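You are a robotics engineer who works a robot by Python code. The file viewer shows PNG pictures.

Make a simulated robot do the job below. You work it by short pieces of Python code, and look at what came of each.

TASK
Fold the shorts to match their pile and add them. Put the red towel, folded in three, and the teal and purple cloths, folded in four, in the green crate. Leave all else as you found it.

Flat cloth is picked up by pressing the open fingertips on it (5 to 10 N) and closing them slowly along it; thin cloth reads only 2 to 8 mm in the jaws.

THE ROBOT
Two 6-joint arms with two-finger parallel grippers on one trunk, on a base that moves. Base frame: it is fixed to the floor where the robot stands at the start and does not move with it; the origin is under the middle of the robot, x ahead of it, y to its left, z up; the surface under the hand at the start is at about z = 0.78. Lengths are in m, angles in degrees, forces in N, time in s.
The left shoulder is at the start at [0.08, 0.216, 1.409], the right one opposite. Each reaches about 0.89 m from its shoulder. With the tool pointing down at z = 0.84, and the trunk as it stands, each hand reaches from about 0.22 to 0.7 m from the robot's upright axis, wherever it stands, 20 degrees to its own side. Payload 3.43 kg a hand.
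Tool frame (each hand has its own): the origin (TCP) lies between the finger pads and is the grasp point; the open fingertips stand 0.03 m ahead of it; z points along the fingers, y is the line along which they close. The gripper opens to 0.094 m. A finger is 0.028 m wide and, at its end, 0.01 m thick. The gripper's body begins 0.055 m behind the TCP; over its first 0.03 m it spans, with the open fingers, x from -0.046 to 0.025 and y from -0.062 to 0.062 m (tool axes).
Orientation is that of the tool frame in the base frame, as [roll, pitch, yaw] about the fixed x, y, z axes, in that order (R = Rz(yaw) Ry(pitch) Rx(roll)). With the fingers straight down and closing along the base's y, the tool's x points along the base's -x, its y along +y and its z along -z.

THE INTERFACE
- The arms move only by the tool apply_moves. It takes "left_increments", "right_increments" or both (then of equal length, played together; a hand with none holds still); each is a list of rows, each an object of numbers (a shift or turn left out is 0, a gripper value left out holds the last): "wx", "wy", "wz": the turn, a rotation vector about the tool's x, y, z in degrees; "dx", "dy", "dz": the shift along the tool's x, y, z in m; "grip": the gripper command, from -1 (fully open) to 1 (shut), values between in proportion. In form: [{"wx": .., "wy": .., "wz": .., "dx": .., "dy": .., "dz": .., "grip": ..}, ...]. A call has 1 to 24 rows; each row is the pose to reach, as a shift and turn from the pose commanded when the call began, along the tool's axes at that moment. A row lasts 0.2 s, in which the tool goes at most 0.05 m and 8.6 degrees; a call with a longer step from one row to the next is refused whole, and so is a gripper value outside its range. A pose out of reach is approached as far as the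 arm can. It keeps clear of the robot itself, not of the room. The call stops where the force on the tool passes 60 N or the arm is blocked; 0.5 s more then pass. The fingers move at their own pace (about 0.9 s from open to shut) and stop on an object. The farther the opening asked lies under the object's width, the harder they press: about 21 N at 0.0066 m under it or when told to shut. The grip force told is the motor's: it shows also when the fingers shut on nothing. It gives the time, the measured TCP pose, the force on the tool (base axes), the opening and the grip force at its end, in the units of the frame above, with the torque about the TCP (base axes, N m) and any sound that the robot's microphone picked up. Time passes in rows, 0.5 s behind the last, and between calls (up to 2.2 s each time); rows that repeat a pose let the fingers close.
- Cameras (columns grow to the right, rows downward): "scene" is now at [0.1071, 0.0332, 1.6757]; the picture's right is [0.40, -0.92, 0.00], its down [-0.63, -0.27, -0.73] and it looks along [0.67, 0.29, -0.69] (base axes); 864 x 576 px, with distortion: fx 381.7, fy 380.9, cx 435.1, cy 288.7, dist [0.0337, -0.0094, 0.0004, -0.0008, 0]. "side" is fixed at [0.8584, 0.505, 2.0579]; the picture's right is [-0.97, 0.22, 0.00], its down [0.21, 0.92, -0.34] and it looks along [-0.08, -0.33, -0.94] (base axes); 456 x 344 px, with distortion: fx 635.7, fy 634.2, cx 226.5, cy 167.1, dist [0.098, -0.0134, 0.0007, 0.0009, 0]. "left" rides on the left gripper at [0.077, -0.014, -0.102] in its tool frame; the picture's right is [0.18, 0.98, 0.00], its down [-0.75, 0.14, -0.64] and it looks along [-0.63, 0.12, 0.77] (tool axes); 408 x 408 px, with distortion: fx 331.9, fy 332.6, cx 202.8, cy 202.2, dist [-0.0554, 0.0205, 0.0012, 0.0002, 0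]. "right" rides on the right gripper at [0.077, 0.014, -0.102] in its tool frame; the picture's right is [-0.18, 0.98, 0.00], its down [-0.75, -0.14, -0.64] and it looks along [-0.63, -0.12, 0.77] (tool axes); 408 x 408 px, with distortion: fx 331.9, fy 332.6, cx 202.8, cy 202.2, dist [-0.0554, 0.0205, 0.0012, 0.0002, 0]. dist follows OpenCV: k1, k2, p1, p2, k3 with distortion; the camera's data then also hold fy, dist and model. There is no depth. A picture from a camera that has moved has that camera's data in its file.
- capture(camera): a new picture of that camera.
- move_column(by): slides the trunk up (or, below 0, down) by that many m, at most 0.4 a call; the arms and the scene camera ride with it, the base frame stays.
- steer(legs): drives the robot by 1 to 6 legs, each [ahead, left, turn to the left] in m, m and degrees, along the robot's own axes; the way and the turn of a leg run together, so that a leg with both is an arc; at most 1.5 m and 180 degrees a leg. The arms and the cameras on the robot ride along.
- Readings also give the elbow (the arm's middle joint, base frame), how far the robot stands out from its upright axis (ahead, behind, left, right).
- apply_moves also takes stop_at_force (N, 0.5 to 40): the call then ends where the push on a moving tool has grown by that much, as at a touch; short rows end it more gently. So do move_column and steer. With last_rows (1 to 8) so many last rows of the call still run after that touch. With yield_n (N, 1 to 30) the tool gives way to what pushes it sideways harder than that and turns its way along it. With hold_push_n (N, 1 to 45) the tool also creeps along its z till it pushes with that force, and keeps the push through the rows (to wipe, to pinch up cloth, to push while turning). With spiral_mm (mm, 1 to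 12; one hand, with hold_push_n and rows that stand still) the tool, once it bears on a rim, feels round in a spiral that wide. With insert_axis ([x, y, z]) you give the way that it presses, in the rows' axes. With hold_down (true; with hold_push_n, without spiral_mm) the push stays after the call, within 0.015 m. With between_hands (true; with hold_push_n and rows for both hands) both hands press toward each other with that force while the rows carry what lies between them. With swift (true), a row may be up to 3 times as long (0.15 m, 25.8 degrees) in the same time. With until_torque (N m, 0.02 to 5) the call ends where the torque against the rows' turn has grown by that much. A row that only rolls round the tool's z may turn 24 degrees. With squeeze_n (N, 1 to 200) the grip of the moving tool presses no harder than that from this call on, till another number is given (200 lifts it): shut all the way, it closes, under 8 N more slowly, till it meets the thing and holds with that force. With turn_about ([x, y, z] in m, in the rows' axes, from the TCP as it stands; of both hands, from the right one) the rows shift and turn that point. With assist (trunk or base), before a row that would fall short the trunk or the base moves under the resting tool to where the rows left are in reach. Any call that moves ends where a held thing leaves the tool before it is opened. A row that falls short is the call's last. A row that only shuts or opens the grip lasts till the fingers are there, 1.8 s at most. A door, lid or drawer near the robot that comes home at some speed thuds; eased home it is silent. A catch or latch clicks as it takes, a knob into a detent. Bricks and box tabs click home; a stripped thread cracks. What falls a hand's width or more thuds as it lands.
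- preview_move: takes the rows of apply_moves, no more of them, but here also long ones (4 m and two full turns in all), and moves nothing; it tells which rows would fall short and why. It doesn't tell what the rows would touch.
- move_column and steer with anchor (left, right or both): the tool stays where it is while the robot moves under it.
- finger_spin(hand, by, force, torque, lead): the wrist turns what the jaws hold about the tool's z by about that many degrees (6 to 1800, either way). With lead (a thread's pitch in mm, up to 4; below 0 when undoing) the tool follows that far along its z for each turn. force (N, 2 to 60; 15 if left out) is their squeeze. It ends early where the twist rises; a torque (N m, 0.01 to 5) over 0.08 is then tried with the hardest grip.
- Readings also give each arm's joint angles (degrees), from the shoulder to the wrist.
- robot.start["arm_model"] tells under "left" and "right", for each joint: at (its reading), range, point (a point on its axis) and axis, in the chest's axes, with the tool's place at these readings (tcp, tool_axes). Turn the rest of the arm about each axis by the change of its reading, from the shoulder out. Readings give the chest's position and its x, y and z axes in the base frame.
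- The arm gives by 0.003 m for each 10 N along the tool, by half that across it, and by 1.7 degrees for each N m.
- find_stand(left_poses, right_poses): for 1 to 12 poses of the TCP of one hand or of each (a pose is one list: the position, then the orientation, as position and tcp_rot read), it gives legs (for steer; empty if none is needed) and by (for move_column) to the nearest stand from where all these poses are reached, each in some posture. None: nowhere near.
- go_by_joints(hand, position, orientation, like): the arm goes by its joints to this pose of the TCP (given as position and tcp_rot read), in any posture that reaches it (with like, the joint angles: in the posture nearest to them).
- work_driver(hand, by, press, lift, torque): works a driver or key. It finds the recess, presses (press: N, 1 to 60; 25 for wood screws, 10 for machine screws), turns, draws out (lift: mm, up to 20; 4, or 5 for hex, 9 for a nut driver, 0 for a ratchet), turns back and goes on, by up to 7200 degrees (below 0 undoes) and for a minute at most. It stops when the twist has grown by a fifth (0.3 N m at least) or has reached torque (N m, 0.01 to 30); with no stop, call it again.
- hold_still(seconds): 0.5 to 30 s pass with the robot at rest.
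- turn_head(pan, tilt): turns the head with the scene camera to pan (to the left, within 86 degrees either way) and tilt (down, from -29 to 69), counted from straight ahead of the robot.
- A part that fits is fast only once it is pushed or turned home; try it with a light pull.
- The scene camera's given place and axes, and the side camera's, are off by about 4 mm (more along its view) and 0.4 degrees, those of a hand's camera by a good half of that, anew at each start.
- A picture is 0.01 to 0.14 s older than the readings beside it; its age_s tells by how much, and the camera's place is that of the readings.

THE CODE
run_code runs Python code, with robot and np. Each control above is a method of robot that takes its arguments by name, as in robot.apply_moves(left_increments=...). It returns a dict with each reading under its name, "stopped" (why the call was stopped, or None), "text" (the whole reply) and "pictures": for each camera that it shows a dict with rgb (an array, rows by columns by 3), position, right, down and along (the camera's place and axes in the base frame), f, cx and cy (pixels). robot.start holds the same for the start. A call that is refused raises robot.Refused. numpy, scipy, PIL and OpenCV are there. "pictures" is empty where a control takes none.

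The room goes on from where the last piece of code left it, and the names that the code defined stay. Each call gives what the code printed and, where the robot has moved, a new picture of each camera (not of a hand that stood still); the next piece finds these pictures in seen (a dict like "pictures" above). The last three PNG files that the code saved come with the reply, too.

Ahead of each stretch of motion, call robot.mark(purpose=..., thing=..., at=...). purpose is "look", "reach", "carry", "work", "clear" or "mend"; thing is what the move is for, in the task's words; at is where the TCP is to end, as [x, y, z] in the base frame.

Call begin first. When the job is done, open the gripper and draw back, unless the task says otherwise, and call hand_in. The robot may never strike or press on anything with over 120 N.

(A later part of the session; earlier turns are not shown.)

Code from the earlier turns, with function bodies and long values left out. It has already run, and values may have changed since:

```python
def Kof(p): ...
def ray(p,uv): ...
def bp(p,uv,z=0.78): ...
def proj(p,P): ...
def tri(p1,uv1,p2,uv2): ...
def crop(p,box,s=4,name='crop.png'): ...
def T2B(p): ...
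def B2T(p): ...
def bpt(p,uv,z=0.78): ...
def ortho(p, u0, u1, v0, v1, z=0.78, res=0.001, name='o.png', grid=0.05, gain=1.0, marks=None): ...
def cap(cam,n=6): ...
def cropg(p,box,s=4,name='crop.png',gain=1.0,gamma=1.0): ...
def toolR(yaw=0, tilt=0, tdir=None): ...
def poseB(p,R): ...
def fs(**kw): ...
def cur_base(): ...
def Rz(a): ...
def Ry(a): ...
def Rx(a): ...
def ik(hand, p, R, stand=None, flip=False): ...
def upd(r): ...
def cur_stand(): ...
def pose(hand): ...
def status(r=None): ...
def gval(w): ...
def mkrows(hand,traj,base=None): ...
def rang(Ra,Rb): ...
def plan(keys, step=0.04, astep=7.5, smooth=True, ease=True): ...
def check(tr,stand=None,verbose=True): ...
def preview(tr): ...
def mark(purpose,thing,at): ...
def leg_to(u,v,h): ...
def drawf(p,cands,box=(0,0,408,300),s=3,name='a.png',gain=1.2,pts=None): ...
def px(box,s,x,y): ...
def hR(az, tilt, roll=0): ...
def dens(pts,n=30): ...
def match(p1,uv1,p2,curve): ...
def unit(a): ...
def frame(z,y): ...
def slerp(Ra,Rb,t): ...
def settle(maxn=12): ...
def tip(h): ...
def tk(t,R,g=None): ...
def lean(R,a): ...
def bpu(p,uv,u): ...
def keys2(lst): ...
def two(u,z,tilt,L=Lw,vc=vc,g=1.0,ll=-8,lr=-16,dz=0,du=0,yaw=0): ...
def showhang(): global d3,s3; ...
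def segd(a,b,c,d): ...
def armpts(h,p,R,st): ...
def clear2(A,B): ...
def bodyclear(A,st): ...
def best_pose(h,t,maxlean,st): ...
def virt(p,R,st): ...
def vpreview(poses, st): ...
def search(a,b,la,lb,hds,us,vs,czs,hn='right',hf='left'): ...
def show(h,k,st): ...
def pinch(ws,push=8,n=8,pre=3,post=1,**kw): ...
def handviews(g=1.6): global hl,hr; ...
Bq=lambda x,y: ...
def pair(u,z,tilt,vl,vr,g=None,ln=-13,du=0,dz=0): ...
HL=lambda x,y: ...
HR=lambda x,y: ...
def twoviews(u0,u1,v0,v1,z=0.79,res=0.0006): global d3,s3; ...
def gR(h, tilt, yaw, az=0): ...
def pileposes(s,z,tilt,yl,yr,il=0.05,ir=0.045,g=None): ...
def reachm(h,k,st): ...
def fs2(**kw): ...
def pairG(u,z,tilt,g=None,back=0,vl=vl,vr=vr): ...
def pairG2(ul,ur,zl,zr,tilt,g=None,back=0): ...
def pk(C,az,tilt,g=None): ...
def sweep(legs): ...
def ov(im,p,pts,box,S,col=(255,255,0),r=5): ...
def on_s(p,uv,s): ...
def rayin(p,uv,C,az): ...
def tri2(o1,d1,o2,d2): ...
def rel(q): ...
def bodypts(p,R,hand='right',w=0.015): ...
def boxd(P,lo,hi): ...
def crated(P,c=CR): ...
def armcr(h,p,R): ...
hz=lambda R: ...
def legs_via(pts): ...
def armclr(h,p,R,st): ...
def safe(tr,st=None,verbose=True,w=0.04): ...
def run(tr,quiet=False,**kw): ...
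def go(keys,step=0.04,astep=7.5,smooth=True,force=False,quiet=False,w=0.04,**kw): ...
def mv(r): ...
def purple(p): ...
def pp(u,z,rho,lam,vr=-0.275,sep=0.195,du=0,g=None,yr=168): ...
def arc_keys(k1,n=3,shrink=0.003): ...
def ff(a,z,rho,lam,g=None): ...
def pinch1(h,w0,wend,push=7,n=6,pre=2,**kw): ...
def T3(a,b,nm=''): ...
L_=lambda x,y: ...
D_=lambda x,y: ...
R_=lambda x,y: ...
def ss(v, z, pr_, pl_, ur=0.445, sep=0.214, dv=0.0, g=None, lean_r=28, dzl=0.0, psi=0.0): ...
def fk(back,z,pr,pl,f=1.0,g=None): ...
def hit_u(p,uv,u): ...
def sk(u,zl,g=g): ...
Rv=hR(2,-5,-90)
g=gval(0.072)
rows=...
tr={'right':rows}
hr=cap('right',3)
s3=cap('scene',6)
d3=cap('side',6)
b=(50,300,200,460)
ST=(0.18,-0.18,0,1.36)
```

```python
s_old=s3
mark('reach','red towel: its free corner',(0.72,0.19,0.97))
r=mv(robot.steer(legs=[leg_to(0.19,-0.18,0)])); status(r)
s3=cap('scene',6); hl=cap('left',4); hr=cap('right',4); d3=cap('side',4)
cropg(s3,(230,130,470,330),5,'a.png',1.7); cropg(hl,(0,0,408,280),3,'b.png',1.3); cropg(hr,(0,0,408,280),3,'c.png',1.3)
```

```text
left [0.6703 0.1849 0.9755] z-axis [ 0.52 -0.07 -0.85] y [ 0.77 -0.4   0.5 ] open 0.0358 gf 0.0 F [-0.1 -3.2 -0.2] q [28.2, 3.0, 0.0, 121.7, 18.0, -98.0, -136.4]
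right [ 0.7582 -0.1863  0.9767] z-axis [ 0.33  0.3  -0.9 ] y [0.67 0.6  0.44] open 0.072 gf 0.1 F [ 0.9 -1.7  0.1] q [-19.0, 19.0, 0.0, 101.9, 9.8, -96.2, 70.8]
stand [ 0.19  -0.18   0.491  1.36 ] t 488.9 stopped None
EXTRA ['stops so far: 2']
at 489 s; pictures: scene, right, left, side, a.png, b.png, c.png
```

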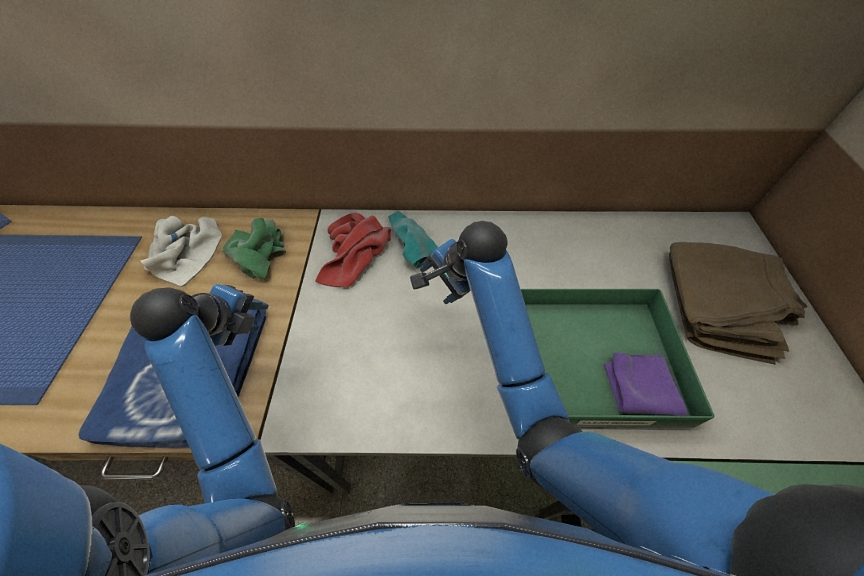

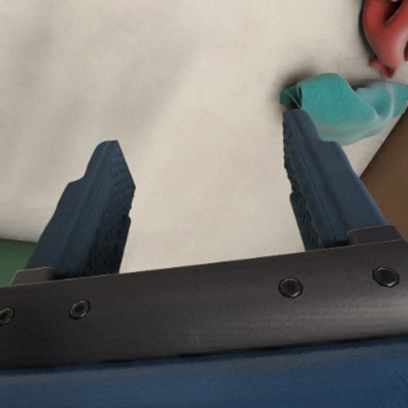

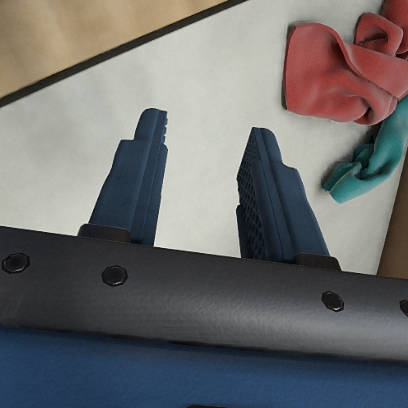

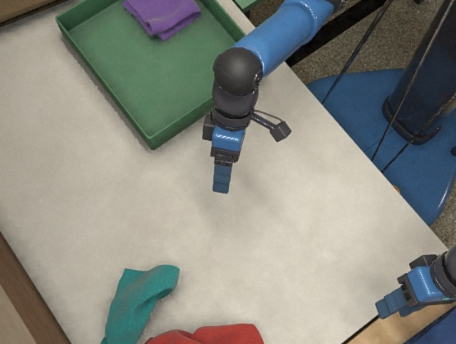

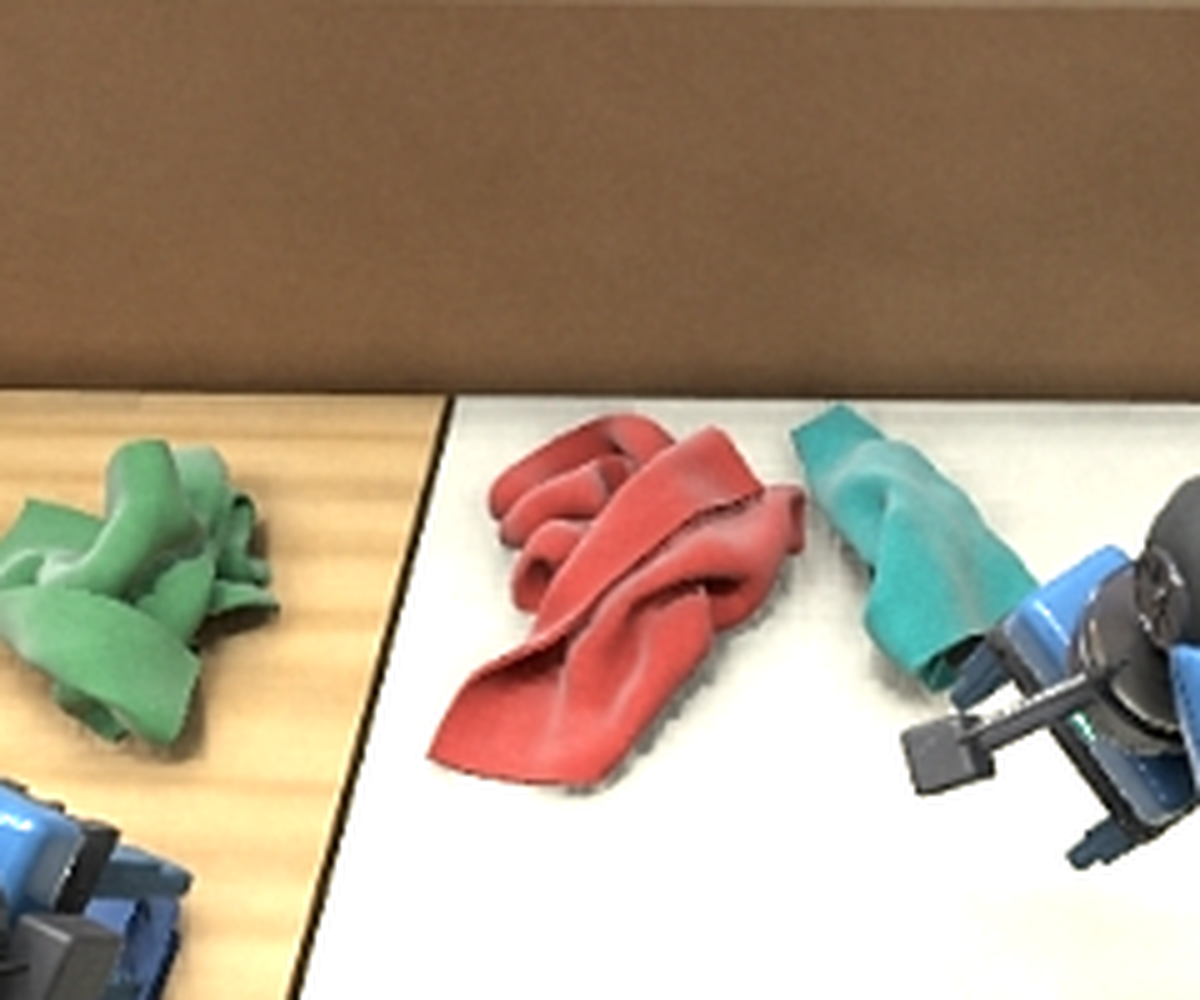

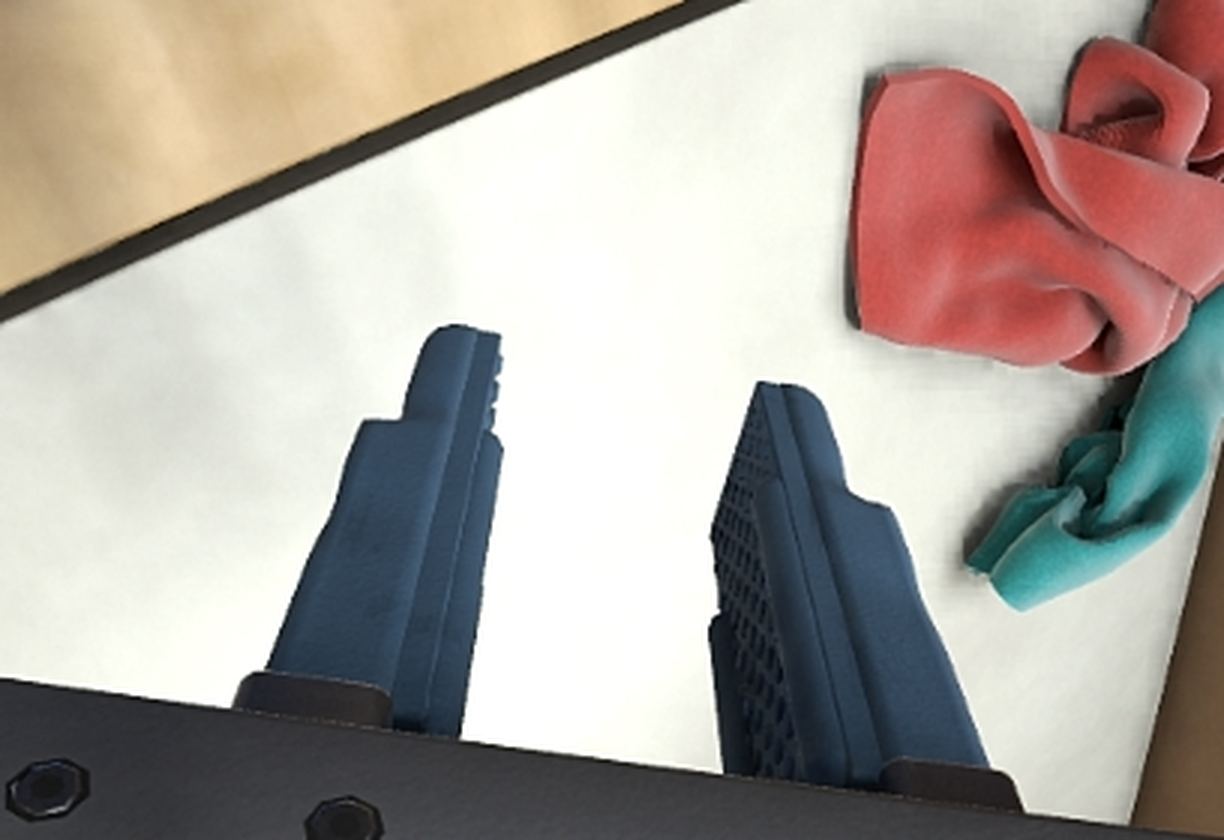

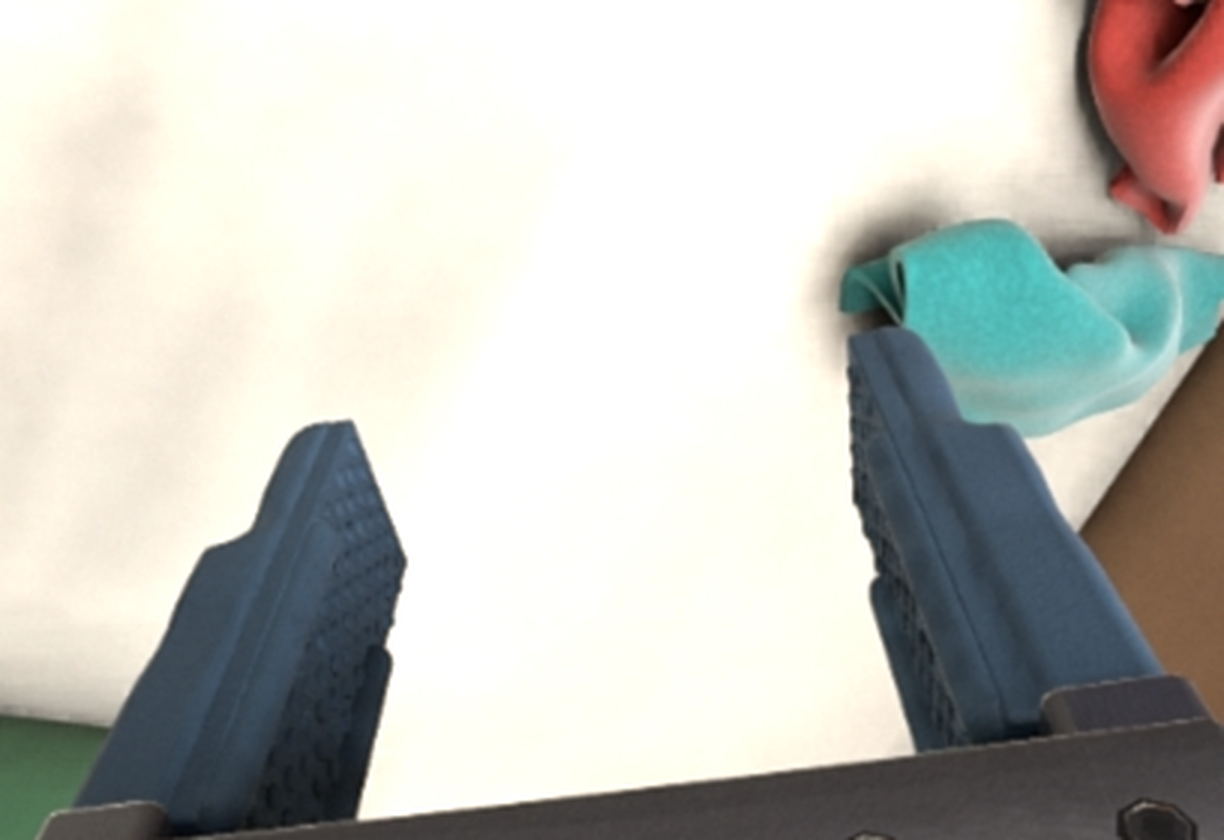

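```python
b=(230,130,470,330); Rl=pose('left')[1]; tl=tip('left')
cropg(s3,(305,235,375,300),15,'a.png',1.7); cropg(hl,(270,5,380,125),9,'b.png',1.5)
T3((s3,px(b,5,428,757)),(hl,px((0,0),3,884,75)),'corner')
T3((s3,px(b,5,597,785)),(hl,px((0,0),3,860,328)),'front right')
cur=dens([px((0,0),3,*q) for q in [(884,75),(930,70),(970,73),(1005,95),(1030,130),(1045,185),(1090,228),(1190,295)]])
for q in [(437,738),(448,715),(465,682),(485,668),(520,655),(555,640),(600,592),(680,530)]:
    print(q,match(s3,px(b,5,*q),hl,cur))
print(B2T(s3['position']),B2T(hl['position']))
```

```text
corner [0.8912 0.147  0.787 ] 0.0044 in left tip frame [0.0184 0.0918 0.2475]
front right [0.8746 0.0551 0.7854] 0.0038 in left tip frame [-0.0722  0.1148  0.2463]
(437, 738) [([0.903, 0.144, 0.785], np.float64(0.0001))]
(448, 715) [([0.917, 0.141, 0.786], np.float64(0.0004))]
(465, 682) [([0.934, 0.133, 0.793], np.float64(0.0003))]
(485, 668) [([0.946, 0.125, 0.791], np.float64(0.0001))]
(520, 655) [([0.969, 0.113, 0.774], np.float64(0.0001))]
(555, 640) [([0.988, 0.098, 0.765], np.float64(0.0001))]
(600, 592) [([0.978, 0.061, 0.819], np.float64(0.0003))]
(680, 530) [([1.024, 0.023, 0.818], np.float64(0.0008))]
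[ 0.29270256 -0.17954863  1.6107    ] [0.63453123 0.26757773 1.068     ]
at 489 s; pictures: a.png, b.png
```

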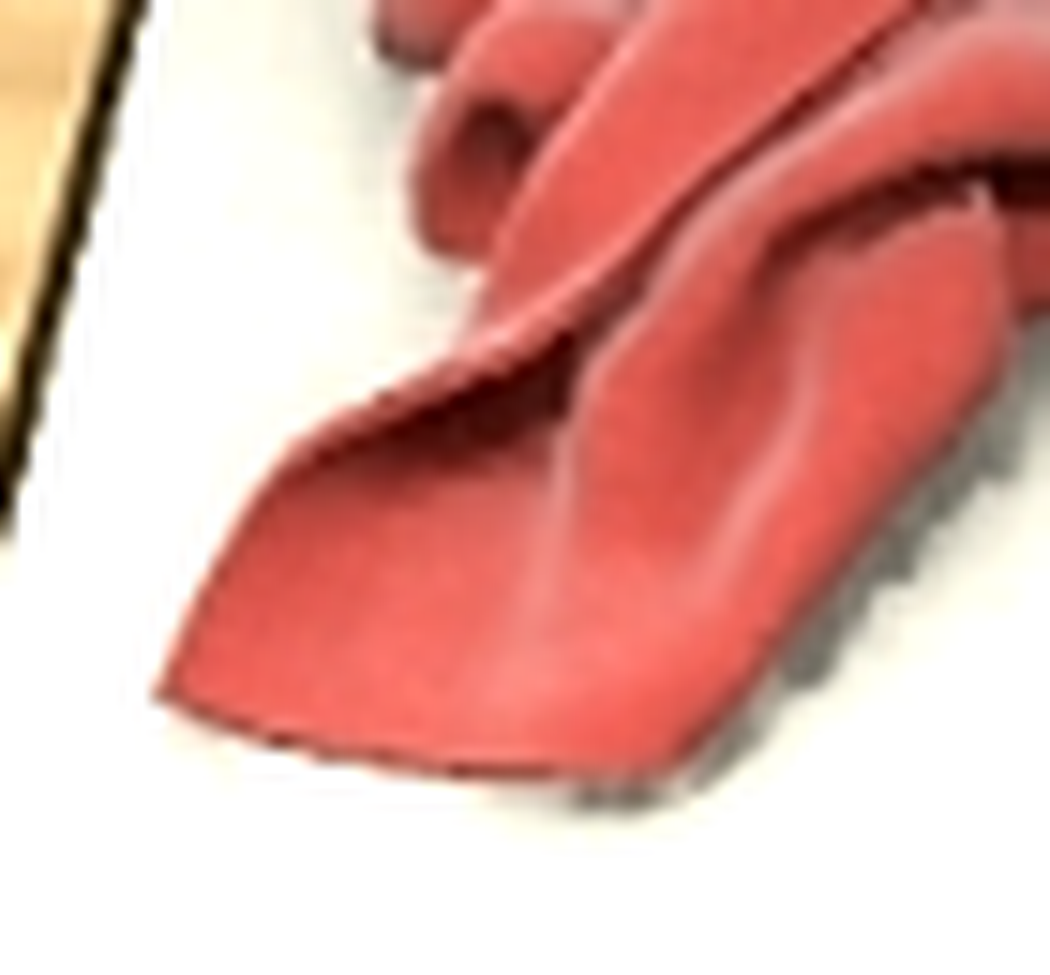

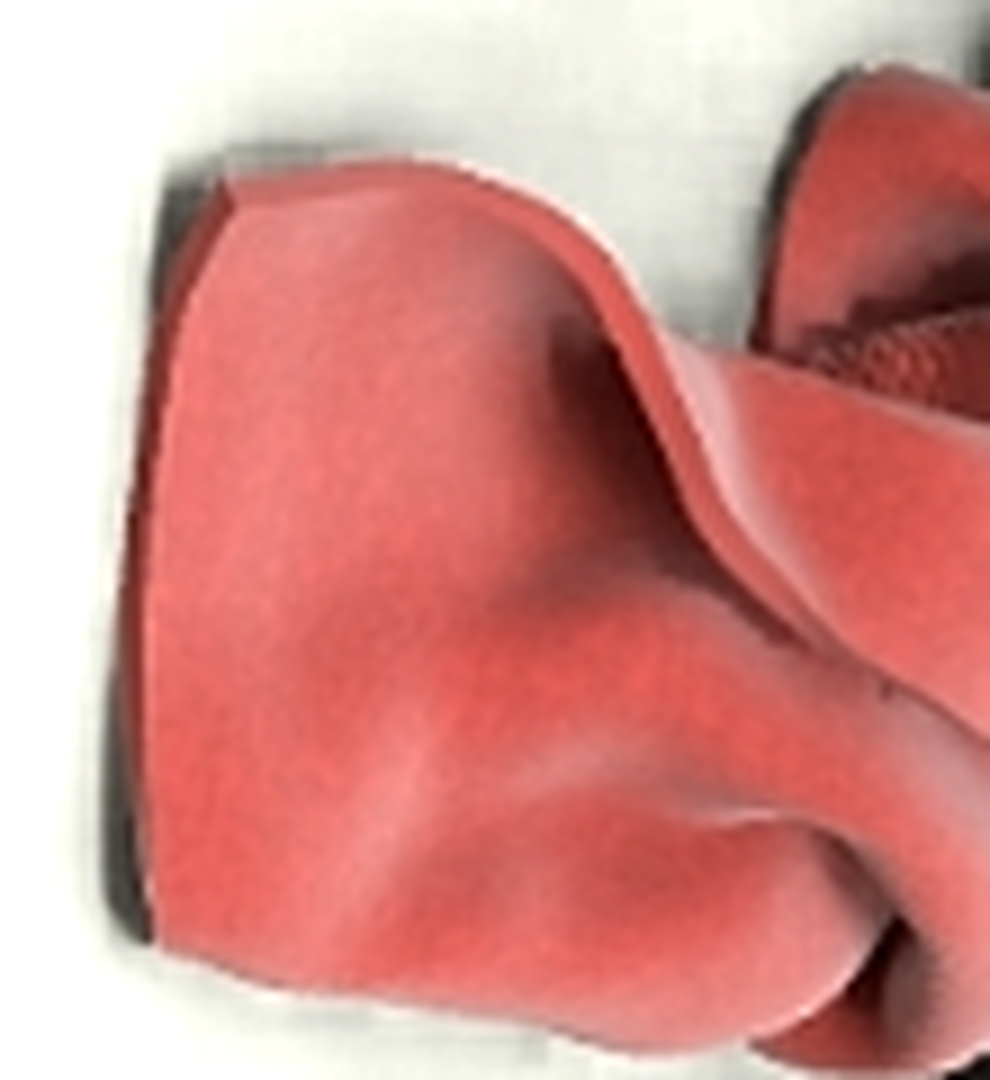

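```python
Rt=hR(-12,38,0)
tg=np.array([0.922,0.128,0.791])
K={'left':[tk((0.79,0.165,0.90),hR(-10,34,-50),gval(0.04)),tk(tg-Rt[:,2]*0.065,Rt,gval(0.04))],
   'right':[tk((0.72,-0.24,0.96),hR(35,40,-60),gval(0.05)),tk((0.64,-0.29,0.97),hR(30,55,-30),gval(0.05))]}
tr=plan(K,0.035); check(tr); print(safe(tr,w=0.05)); print(preview(tr)['text'])
B=bodypts(*tk(tg,Rt)[:2],'left',0.04); print(B[:-20,2].min(),B[-20:,2].min())
```

```text
left rows 14 min margin 18.1 at 0 q [  28.    4.    0.  120.   18.  -97. -132.] max dq 8 elbow zmin 1.00
right rows 14 min margin 10.9 at 13 q [ -2. -23.   0. 136.  25. -64.   2.] max dq 8 elbow zmin 1.00
left arm-crate 0.489 arm-table 0.247 body-crate 0.449 finger-crate 0.459 body-table 0.091 umax 0.901
right arm-crate 0.211 arm-table 0.248 body-crate 0.125 finger-crate 0.109 body-table 0.183 umax 0.808
arm-arm 0.384 hand-hand 0.250
True
every row is in reach
every row is in reach
0.8195380412973641 0.7823807393454408
at 489 s; pictures: scene, side
```

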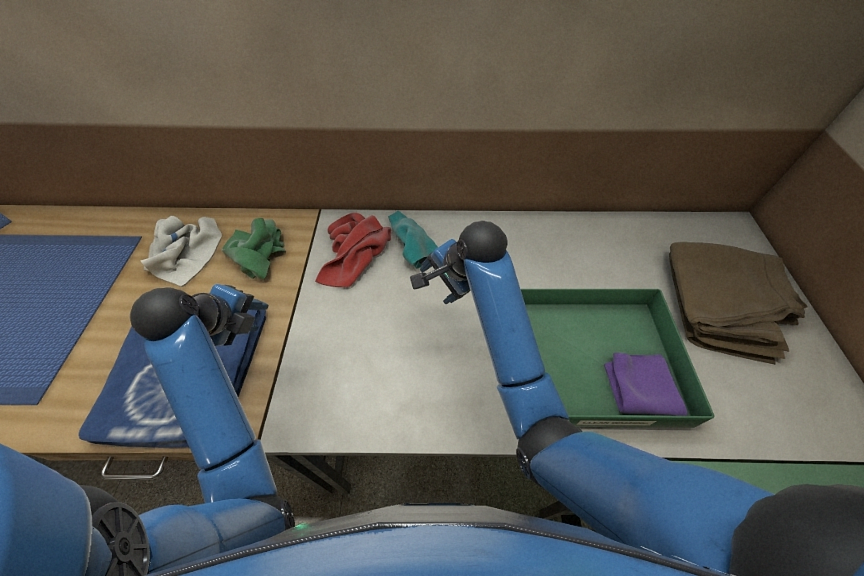

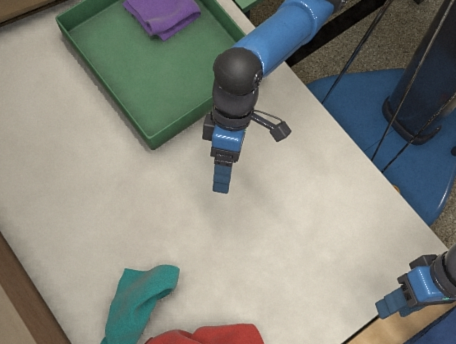

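```python
hl0=hl
K['right']=[tk((0.735,-0.23,0.96),hR(40,38,-60),gval(0.05)),tk((0.70,-0.28,0.97),hR(40,50,-30),gval(0.05))]
mark('reach','red towel: its free corner',tk(tg,Rt)[0])
r=go(K,0.035,w=0.05)
hl=cap('left',5); s3=cap('scene',3)
drawf(hl,[(tk(tg,Rt)[0],Rt,0.04)],box=(40,40,408,280),s=3.5,name='a.png',gain=1.4,pts=[(0.891,0.147,0.787),(0.891,0.147,0.78)])
```

```text
left [0.8648 0.1406 0.8657] z-axis [ 0.6  -0.13 -0.79] y [ 0.21  0.98 -0.  ] open 0.0398 gf 0.1 F [ 0.7 -0.8  1. ] q [14.9, 22.4, 0.0, 72.1, 19.0, -61.1, -31.4]
right [ 0.6813 -0.2944  0.989 ] z-axis [ 0.59  0.49 -0.64] y [-0.32  0.87  0.38] open 0.05 gf 0.1 F [0.9 0.6 0.6] q [0.6, -6.6, 0.0, 126.2, 30.2, -78.7, -5.2]
stand [ 0.189 -0.18   0.496  1.36 ] t 492.0 stopped None
EXTRA ["left joints allow a turn about the tool's z of: [140.0, -200.0]", "right joints allow a turn about the tool's z of: [170.0, -160.0]", 'stops so far: 2']
at 492 s; pictures: scene, right, left, side, a.png
```

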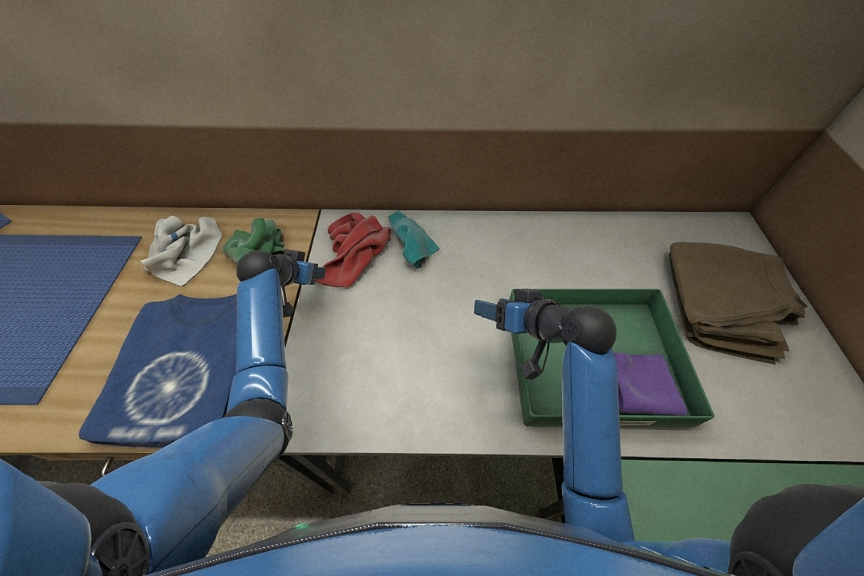

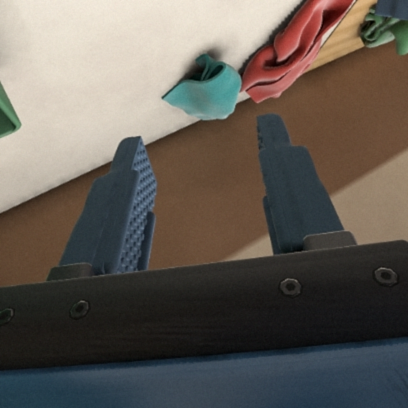

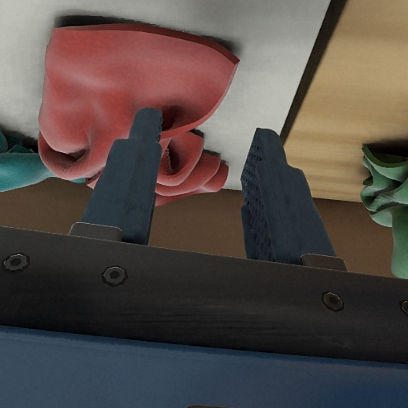

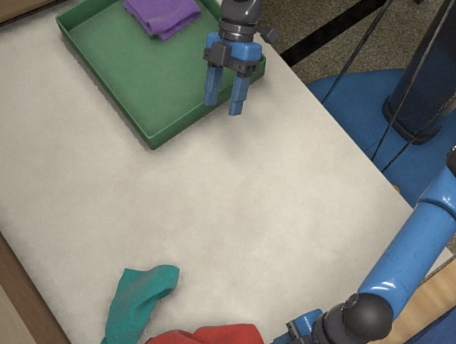

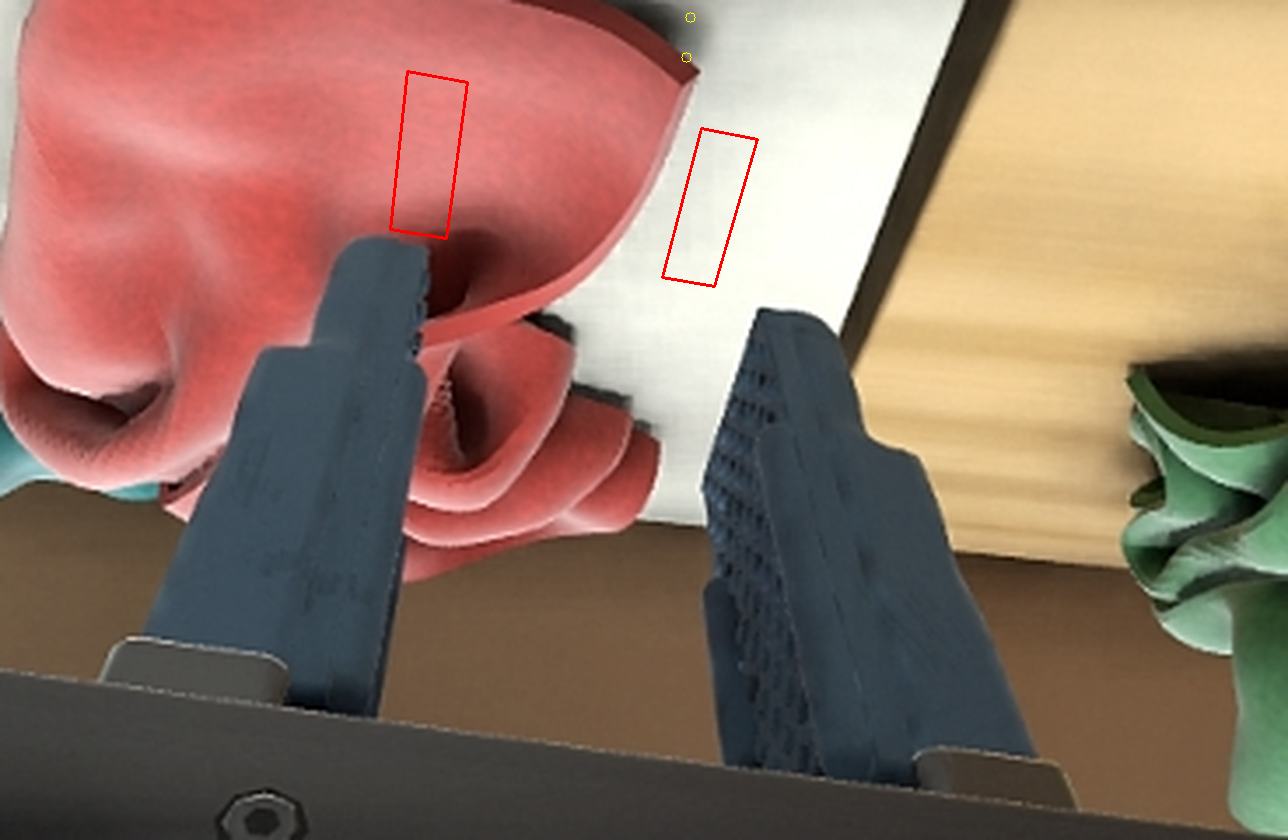

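```python
Rl=pose('left')[1]; tl=tip('left'); bh=(40,40); b0=(270,5)
T3((hl,px(bh,3.5,686,86)),(hl0,px(b0,9,236,208)),'corner top')
T3((hl,px(bh,3.5,700,71)),(hl0,px(b0,9,224,178)),'corner bottom')
cur=dens([px(b0,9,*q) for q in [(236,208),(330,200),(420,190),(490,215),(560,265),(610,340),(660,440),(720,550),(800,640)]])
for q in [(672,125),(650,175),(625,220),(590,258),(545,288),(490,305),(430,320)]:
    print(q,match(hl,px(bh,3.5,*q),hl0,cur))
cur=dens([px(b0,9,*q) for q in [(236,208),(190,290),(160,400),(148,550),(148,800),(160,930)]])
for q in [(225,52),(200,42),(160,33),(120,30),(80,30)]:
    print(q,match(hl,q,hl0,cur))
cropg(hl,(30,0,270,160),5,'a.png',1.5)
```

```text
corner top [0.8882 0.1471 0.7947] 0.0014 in left tip frame [0.0267 0.0115 0.0392]
corner bottom [0.8909 0.1489 0.79  ] 0.0014 in left tip frame [0.0277 0.0138 0.0443]
(672, 125) [([0.893, 0.146, 0.797], np.float64(0.0002))]
(650, 175) [([0.905, 0.143, 0.798], np.float64(0.0001))]
(625, 220) [([0.917, 0.139, 0.8], np.float64(0.0002))]
(590, 258) [([0.924, 0.133, 0.804], np.float64(0.0003))]
(545, 288) [([0.931, 0.125, 0.806], np.float64(0.0002))]
(490, 305) [([0.939, 0.114, 0.807], np.float64(0.0))]
(430, 320) [([0.946, 0.102, 0.808], np.float64(0.0002))]
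(225, 52) [([0.879, 0.141, 0.795], np.float64(0.0027))]
(200, 42) [([0.897, 0.126, 0.775], np.float64(0.0001))]
(160, 33) [([0.888, 0.106, 0.778], np.float64(0.0))]
(120, 30) [([0.883, 0.086, 0.781], np.float64(0.0003))]
(80, 30) [([0.877, 0.069, 0.788], np.float64(0.0005))]
at 492 s; pictures: a.png
```

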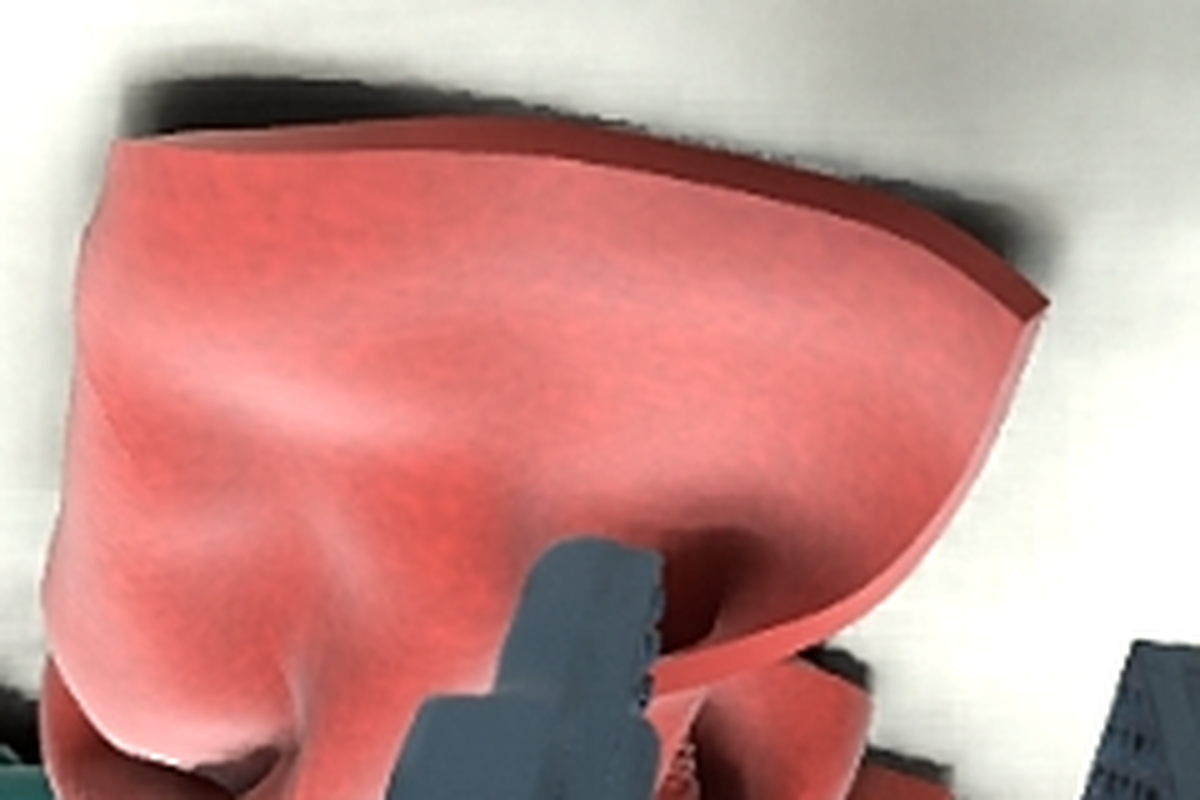

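```python
Rt=hR(-14,38,0); g=gval(0.037); tg=np.array([0.912,0.1315,0.7905])
mark('reach','red towel: its free corner',tk(tg,Rt)[0])
r=go({'left':[tk(tg+[-0.012,0.003,0.028],Rt,g),tk(tg+[-0.002,0,0.009],Rt,g)]},0.02,w=0.037,quiet=True)
r=run({'left':[tk(tg+[0,0,0.004],Rt,g),tk(tg,Rt,g),tk(tg+[0,0,-0.002],Rt,g)]},stop_at_force=5); print(tip('left'))
hl=cap('left',3); cropg(hl,(40,40,408,280),3,'b.png',1.4)
r=mv(robot.apply_moves(left_increments=[dict(grip=gval(w)) for w in (0.031,0.025,0.019,0.013,0.007)]+[dict(grip=1.0)]*2)); status(r)
hl=cap('left',4); cropg(hl,(40,0,408,280),3,'a.png',1.4)
```

```text
left [0.8949 0.1362 0.8164] z-axis [ 0.6  -0.15 -0.79] y [0.24 0.97 0.  ] open 0.0367 gf 0.1 F [ 2.  -2.9  0.4] q [14.0, 30.3, 0.0, 50.4, 23.1, -48.6, -38.9]
right [ 0.6814 -0.2942  0.9895] z-axis [ 0.59  0.49 -0.64] y [-0.31  0.87  0.38] open 0.05 gf 0.0 F [ 0.6 -0.7 -0.3] q [0.5, -6.5, 0.0, 126.2, 30.1, -78.8, -5.0]
stand [ 0.189 -0.18   0.496  1.36 ] t 494.7 stopped stopped in row 3 (left hand): the force on the tool changed by as much as was asked; the commanded pose now lies on the row's line, as far along as the tool got
EXTRA ["left joints allow a turn about the tool's z of: [130.0, -210.0]", 'stops so far: 2', "stopped in row 3 (left hand): the force on the tool changed by as much as was asked; the commanded pose now lies on the row's line, as far along as the tool got"]
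[0.91284382 0.13169578 0.79275968]
left [0.8946 0.1364 0.8164] z-axis [ 0.6  -0.15 -0.79] y [ 0.24  0.97 -0.  ] open 0.0031 gf 20.7 F [-0.  -0.3  1.2] q [14.0, 30.2, 0.0, 50.4, 23.3, -48.5, -39.0]
right [ 0.6814 -0.2942  0.9896] z-axis [ 0.59  0.49 -0.64] y [-0.31  0.87  0.38] open 0.05 gf 0.0 F [ 0.7 -0.6 -0.2] q [0.5, -6.5, 0.0, 126.2, 30.1, -78.8, -5.0]
stand [ 0.189 -0.18   0.496  1.36 ] t 502.3 stopped None
EXTRA ['left_mean force: [2.07, -2.0, 2.63]', 'right_mean force: [0.82, -0.36, -0.26]', "left joints allow a turn about the tool's z of: [130.0, -210.0]", 'stops so far: 2']
at 502 s; pictures: scene, left, side, b.png, a.png
```

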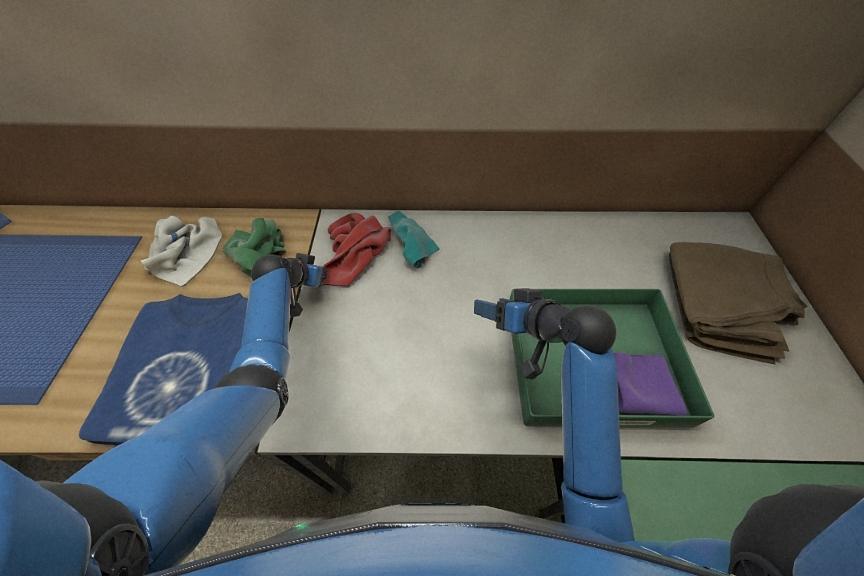

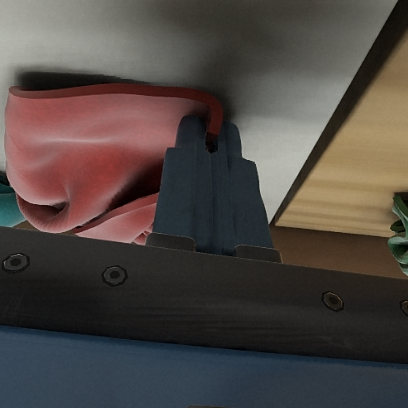

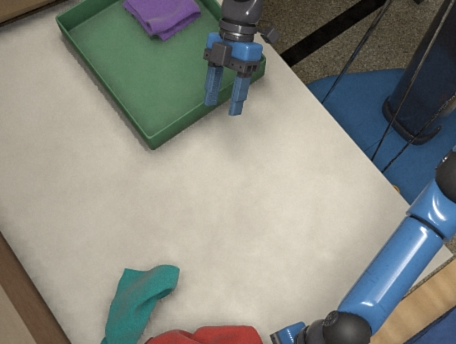

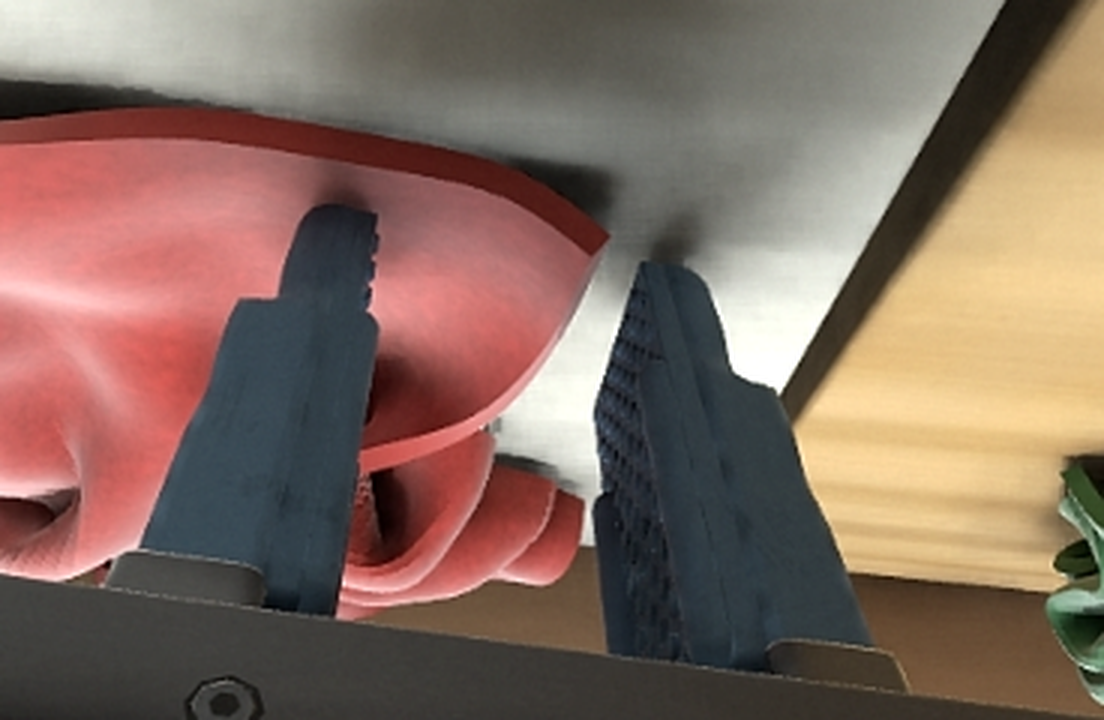

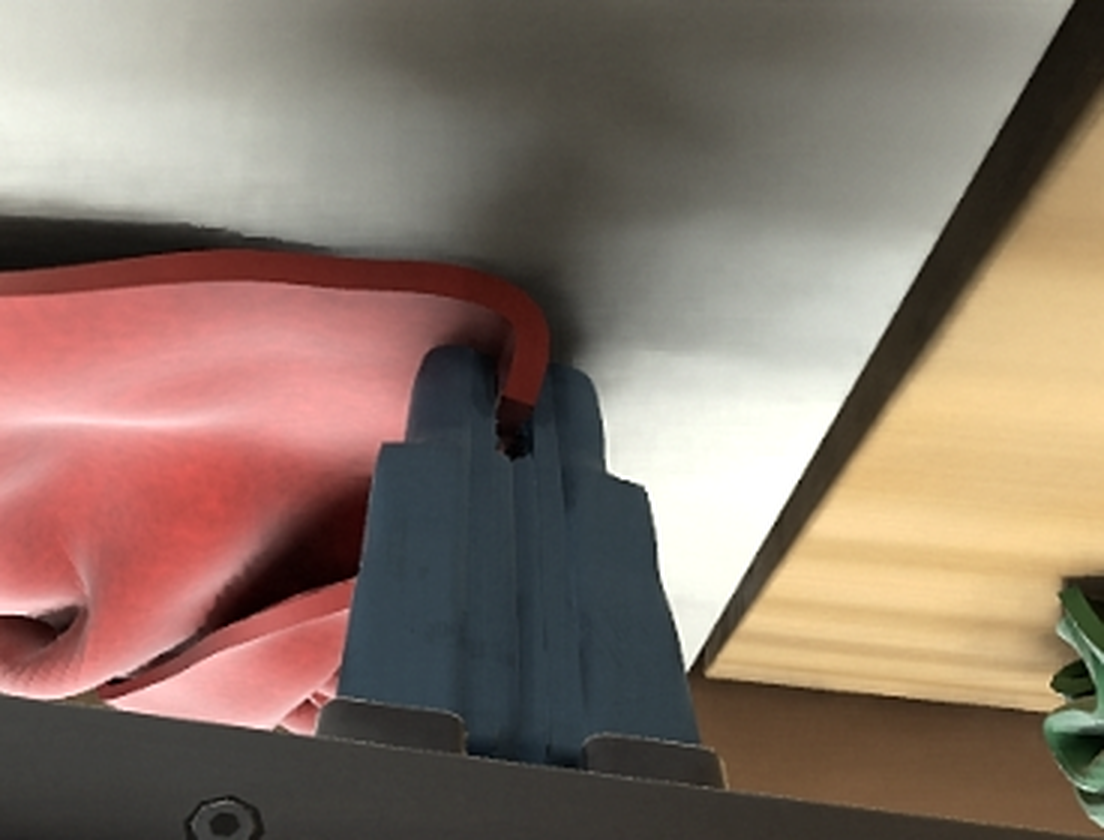

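```python
K={'left':[tk((0.905,0.128,0.85),hR(-15,38,0)),tk((0.88,0.11,0.98),hR(-25,42,0)),tk((0.81,0.06,1.14),hR(-45,55,0)),tk((0.72,-0.02,1.29),hR(-60,70,0))]}
tr=plan(K,0.04); check(tr); print(safe(tr,w=0.004)); print(preview(tr)['text'])
st=cur_stand()
for k in K['left']:
    a=reachm('left',k,st); print(round(a[0],3),round(a[1],1),ik('left',k[0],k[1])[0].round(0))
```

```text
left rows 14 min margin 7.9 at 11 q [  22.   32.    0.  123.   68. -107.  -26.] max dq 11 elbow zmin 1.05
left arm-crate 0.495 arm-table 0.221 body-crate 0.442 finger-crate 0.477 body-table 0.064 umax 0.923
arm-arm 0.422 hand-hand 0.319
True
every row is in reach
every row is in reach
0.074 54.2 [ 14.  27.   0.  67.  20. -61. -34.]
0.151 32.2 [ 16.  25.   0.  90.  27. -83. -37.]
0.238 12.2 [  21.   28.    0.  111.   50. -103.  -38.]
0.315 8.7 [  21.   34.    0.  128.   75. -106.  -19.]
at 502 s; pictures: scene, side
```

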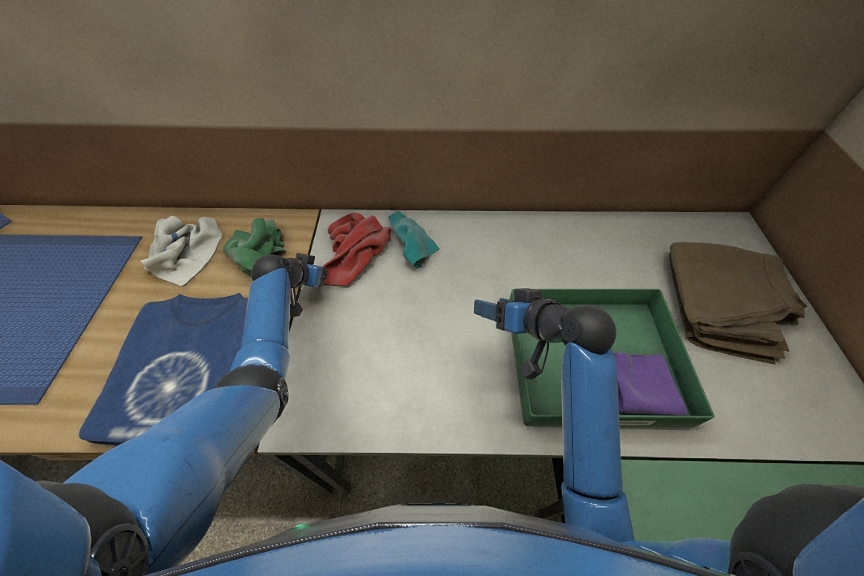

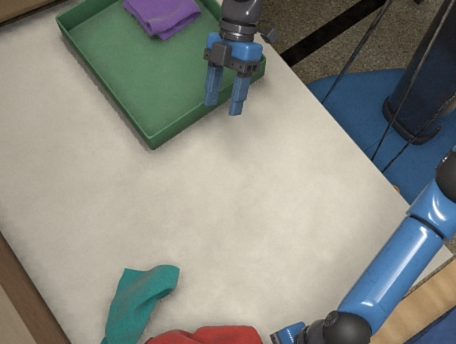

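```python
mark('carry','red towel: lift it by its corner so that it hangs out',K['left'][-1][0])
r=go(K,0.036,w=0.004)
s3=cap('scene',4); d3=cap('side',4); hr=cap('right',3); hl=cap('left',3)
cropg(s3,(220,130,480,400),4,'a.png',1.6); cropg(d3,(200,150,456,344),4,'b.png',1.3); handviews(1.5)
```

```text
left [0.7048 0.0029 1.299 ] z-axis [ 0.47 -0.81 -0.34] y [0.87 0.5  0.  ] open 0.0029 gf 20.5 F [-0.6 -1.8 -2.4] q [20.8, 33.7, 0.0, 128.1, 75.4, -106.4, -18.9]
right [ 0.6817 -0.2943  0.9894] z-axis [ 0.59  0.49 -0.64] y [-0.31  0.87  0.38] open 0.05 gf 0.1 F [ 0.1 -0.4 -0.2] q [0.5, -6.5, 0.0, 126.2, 30.1, -78.8, -5.0]
stand [ 0.189 -0.18   0.496  1.36 ] t 506.0 stopped None
EXTRA ["left joints allow a turn about the tool's z of: [150.0, -190.0]", 'stops so far: 2']
at 514 s; pictures: scene, left, side, a.png, b.png, h.png
```

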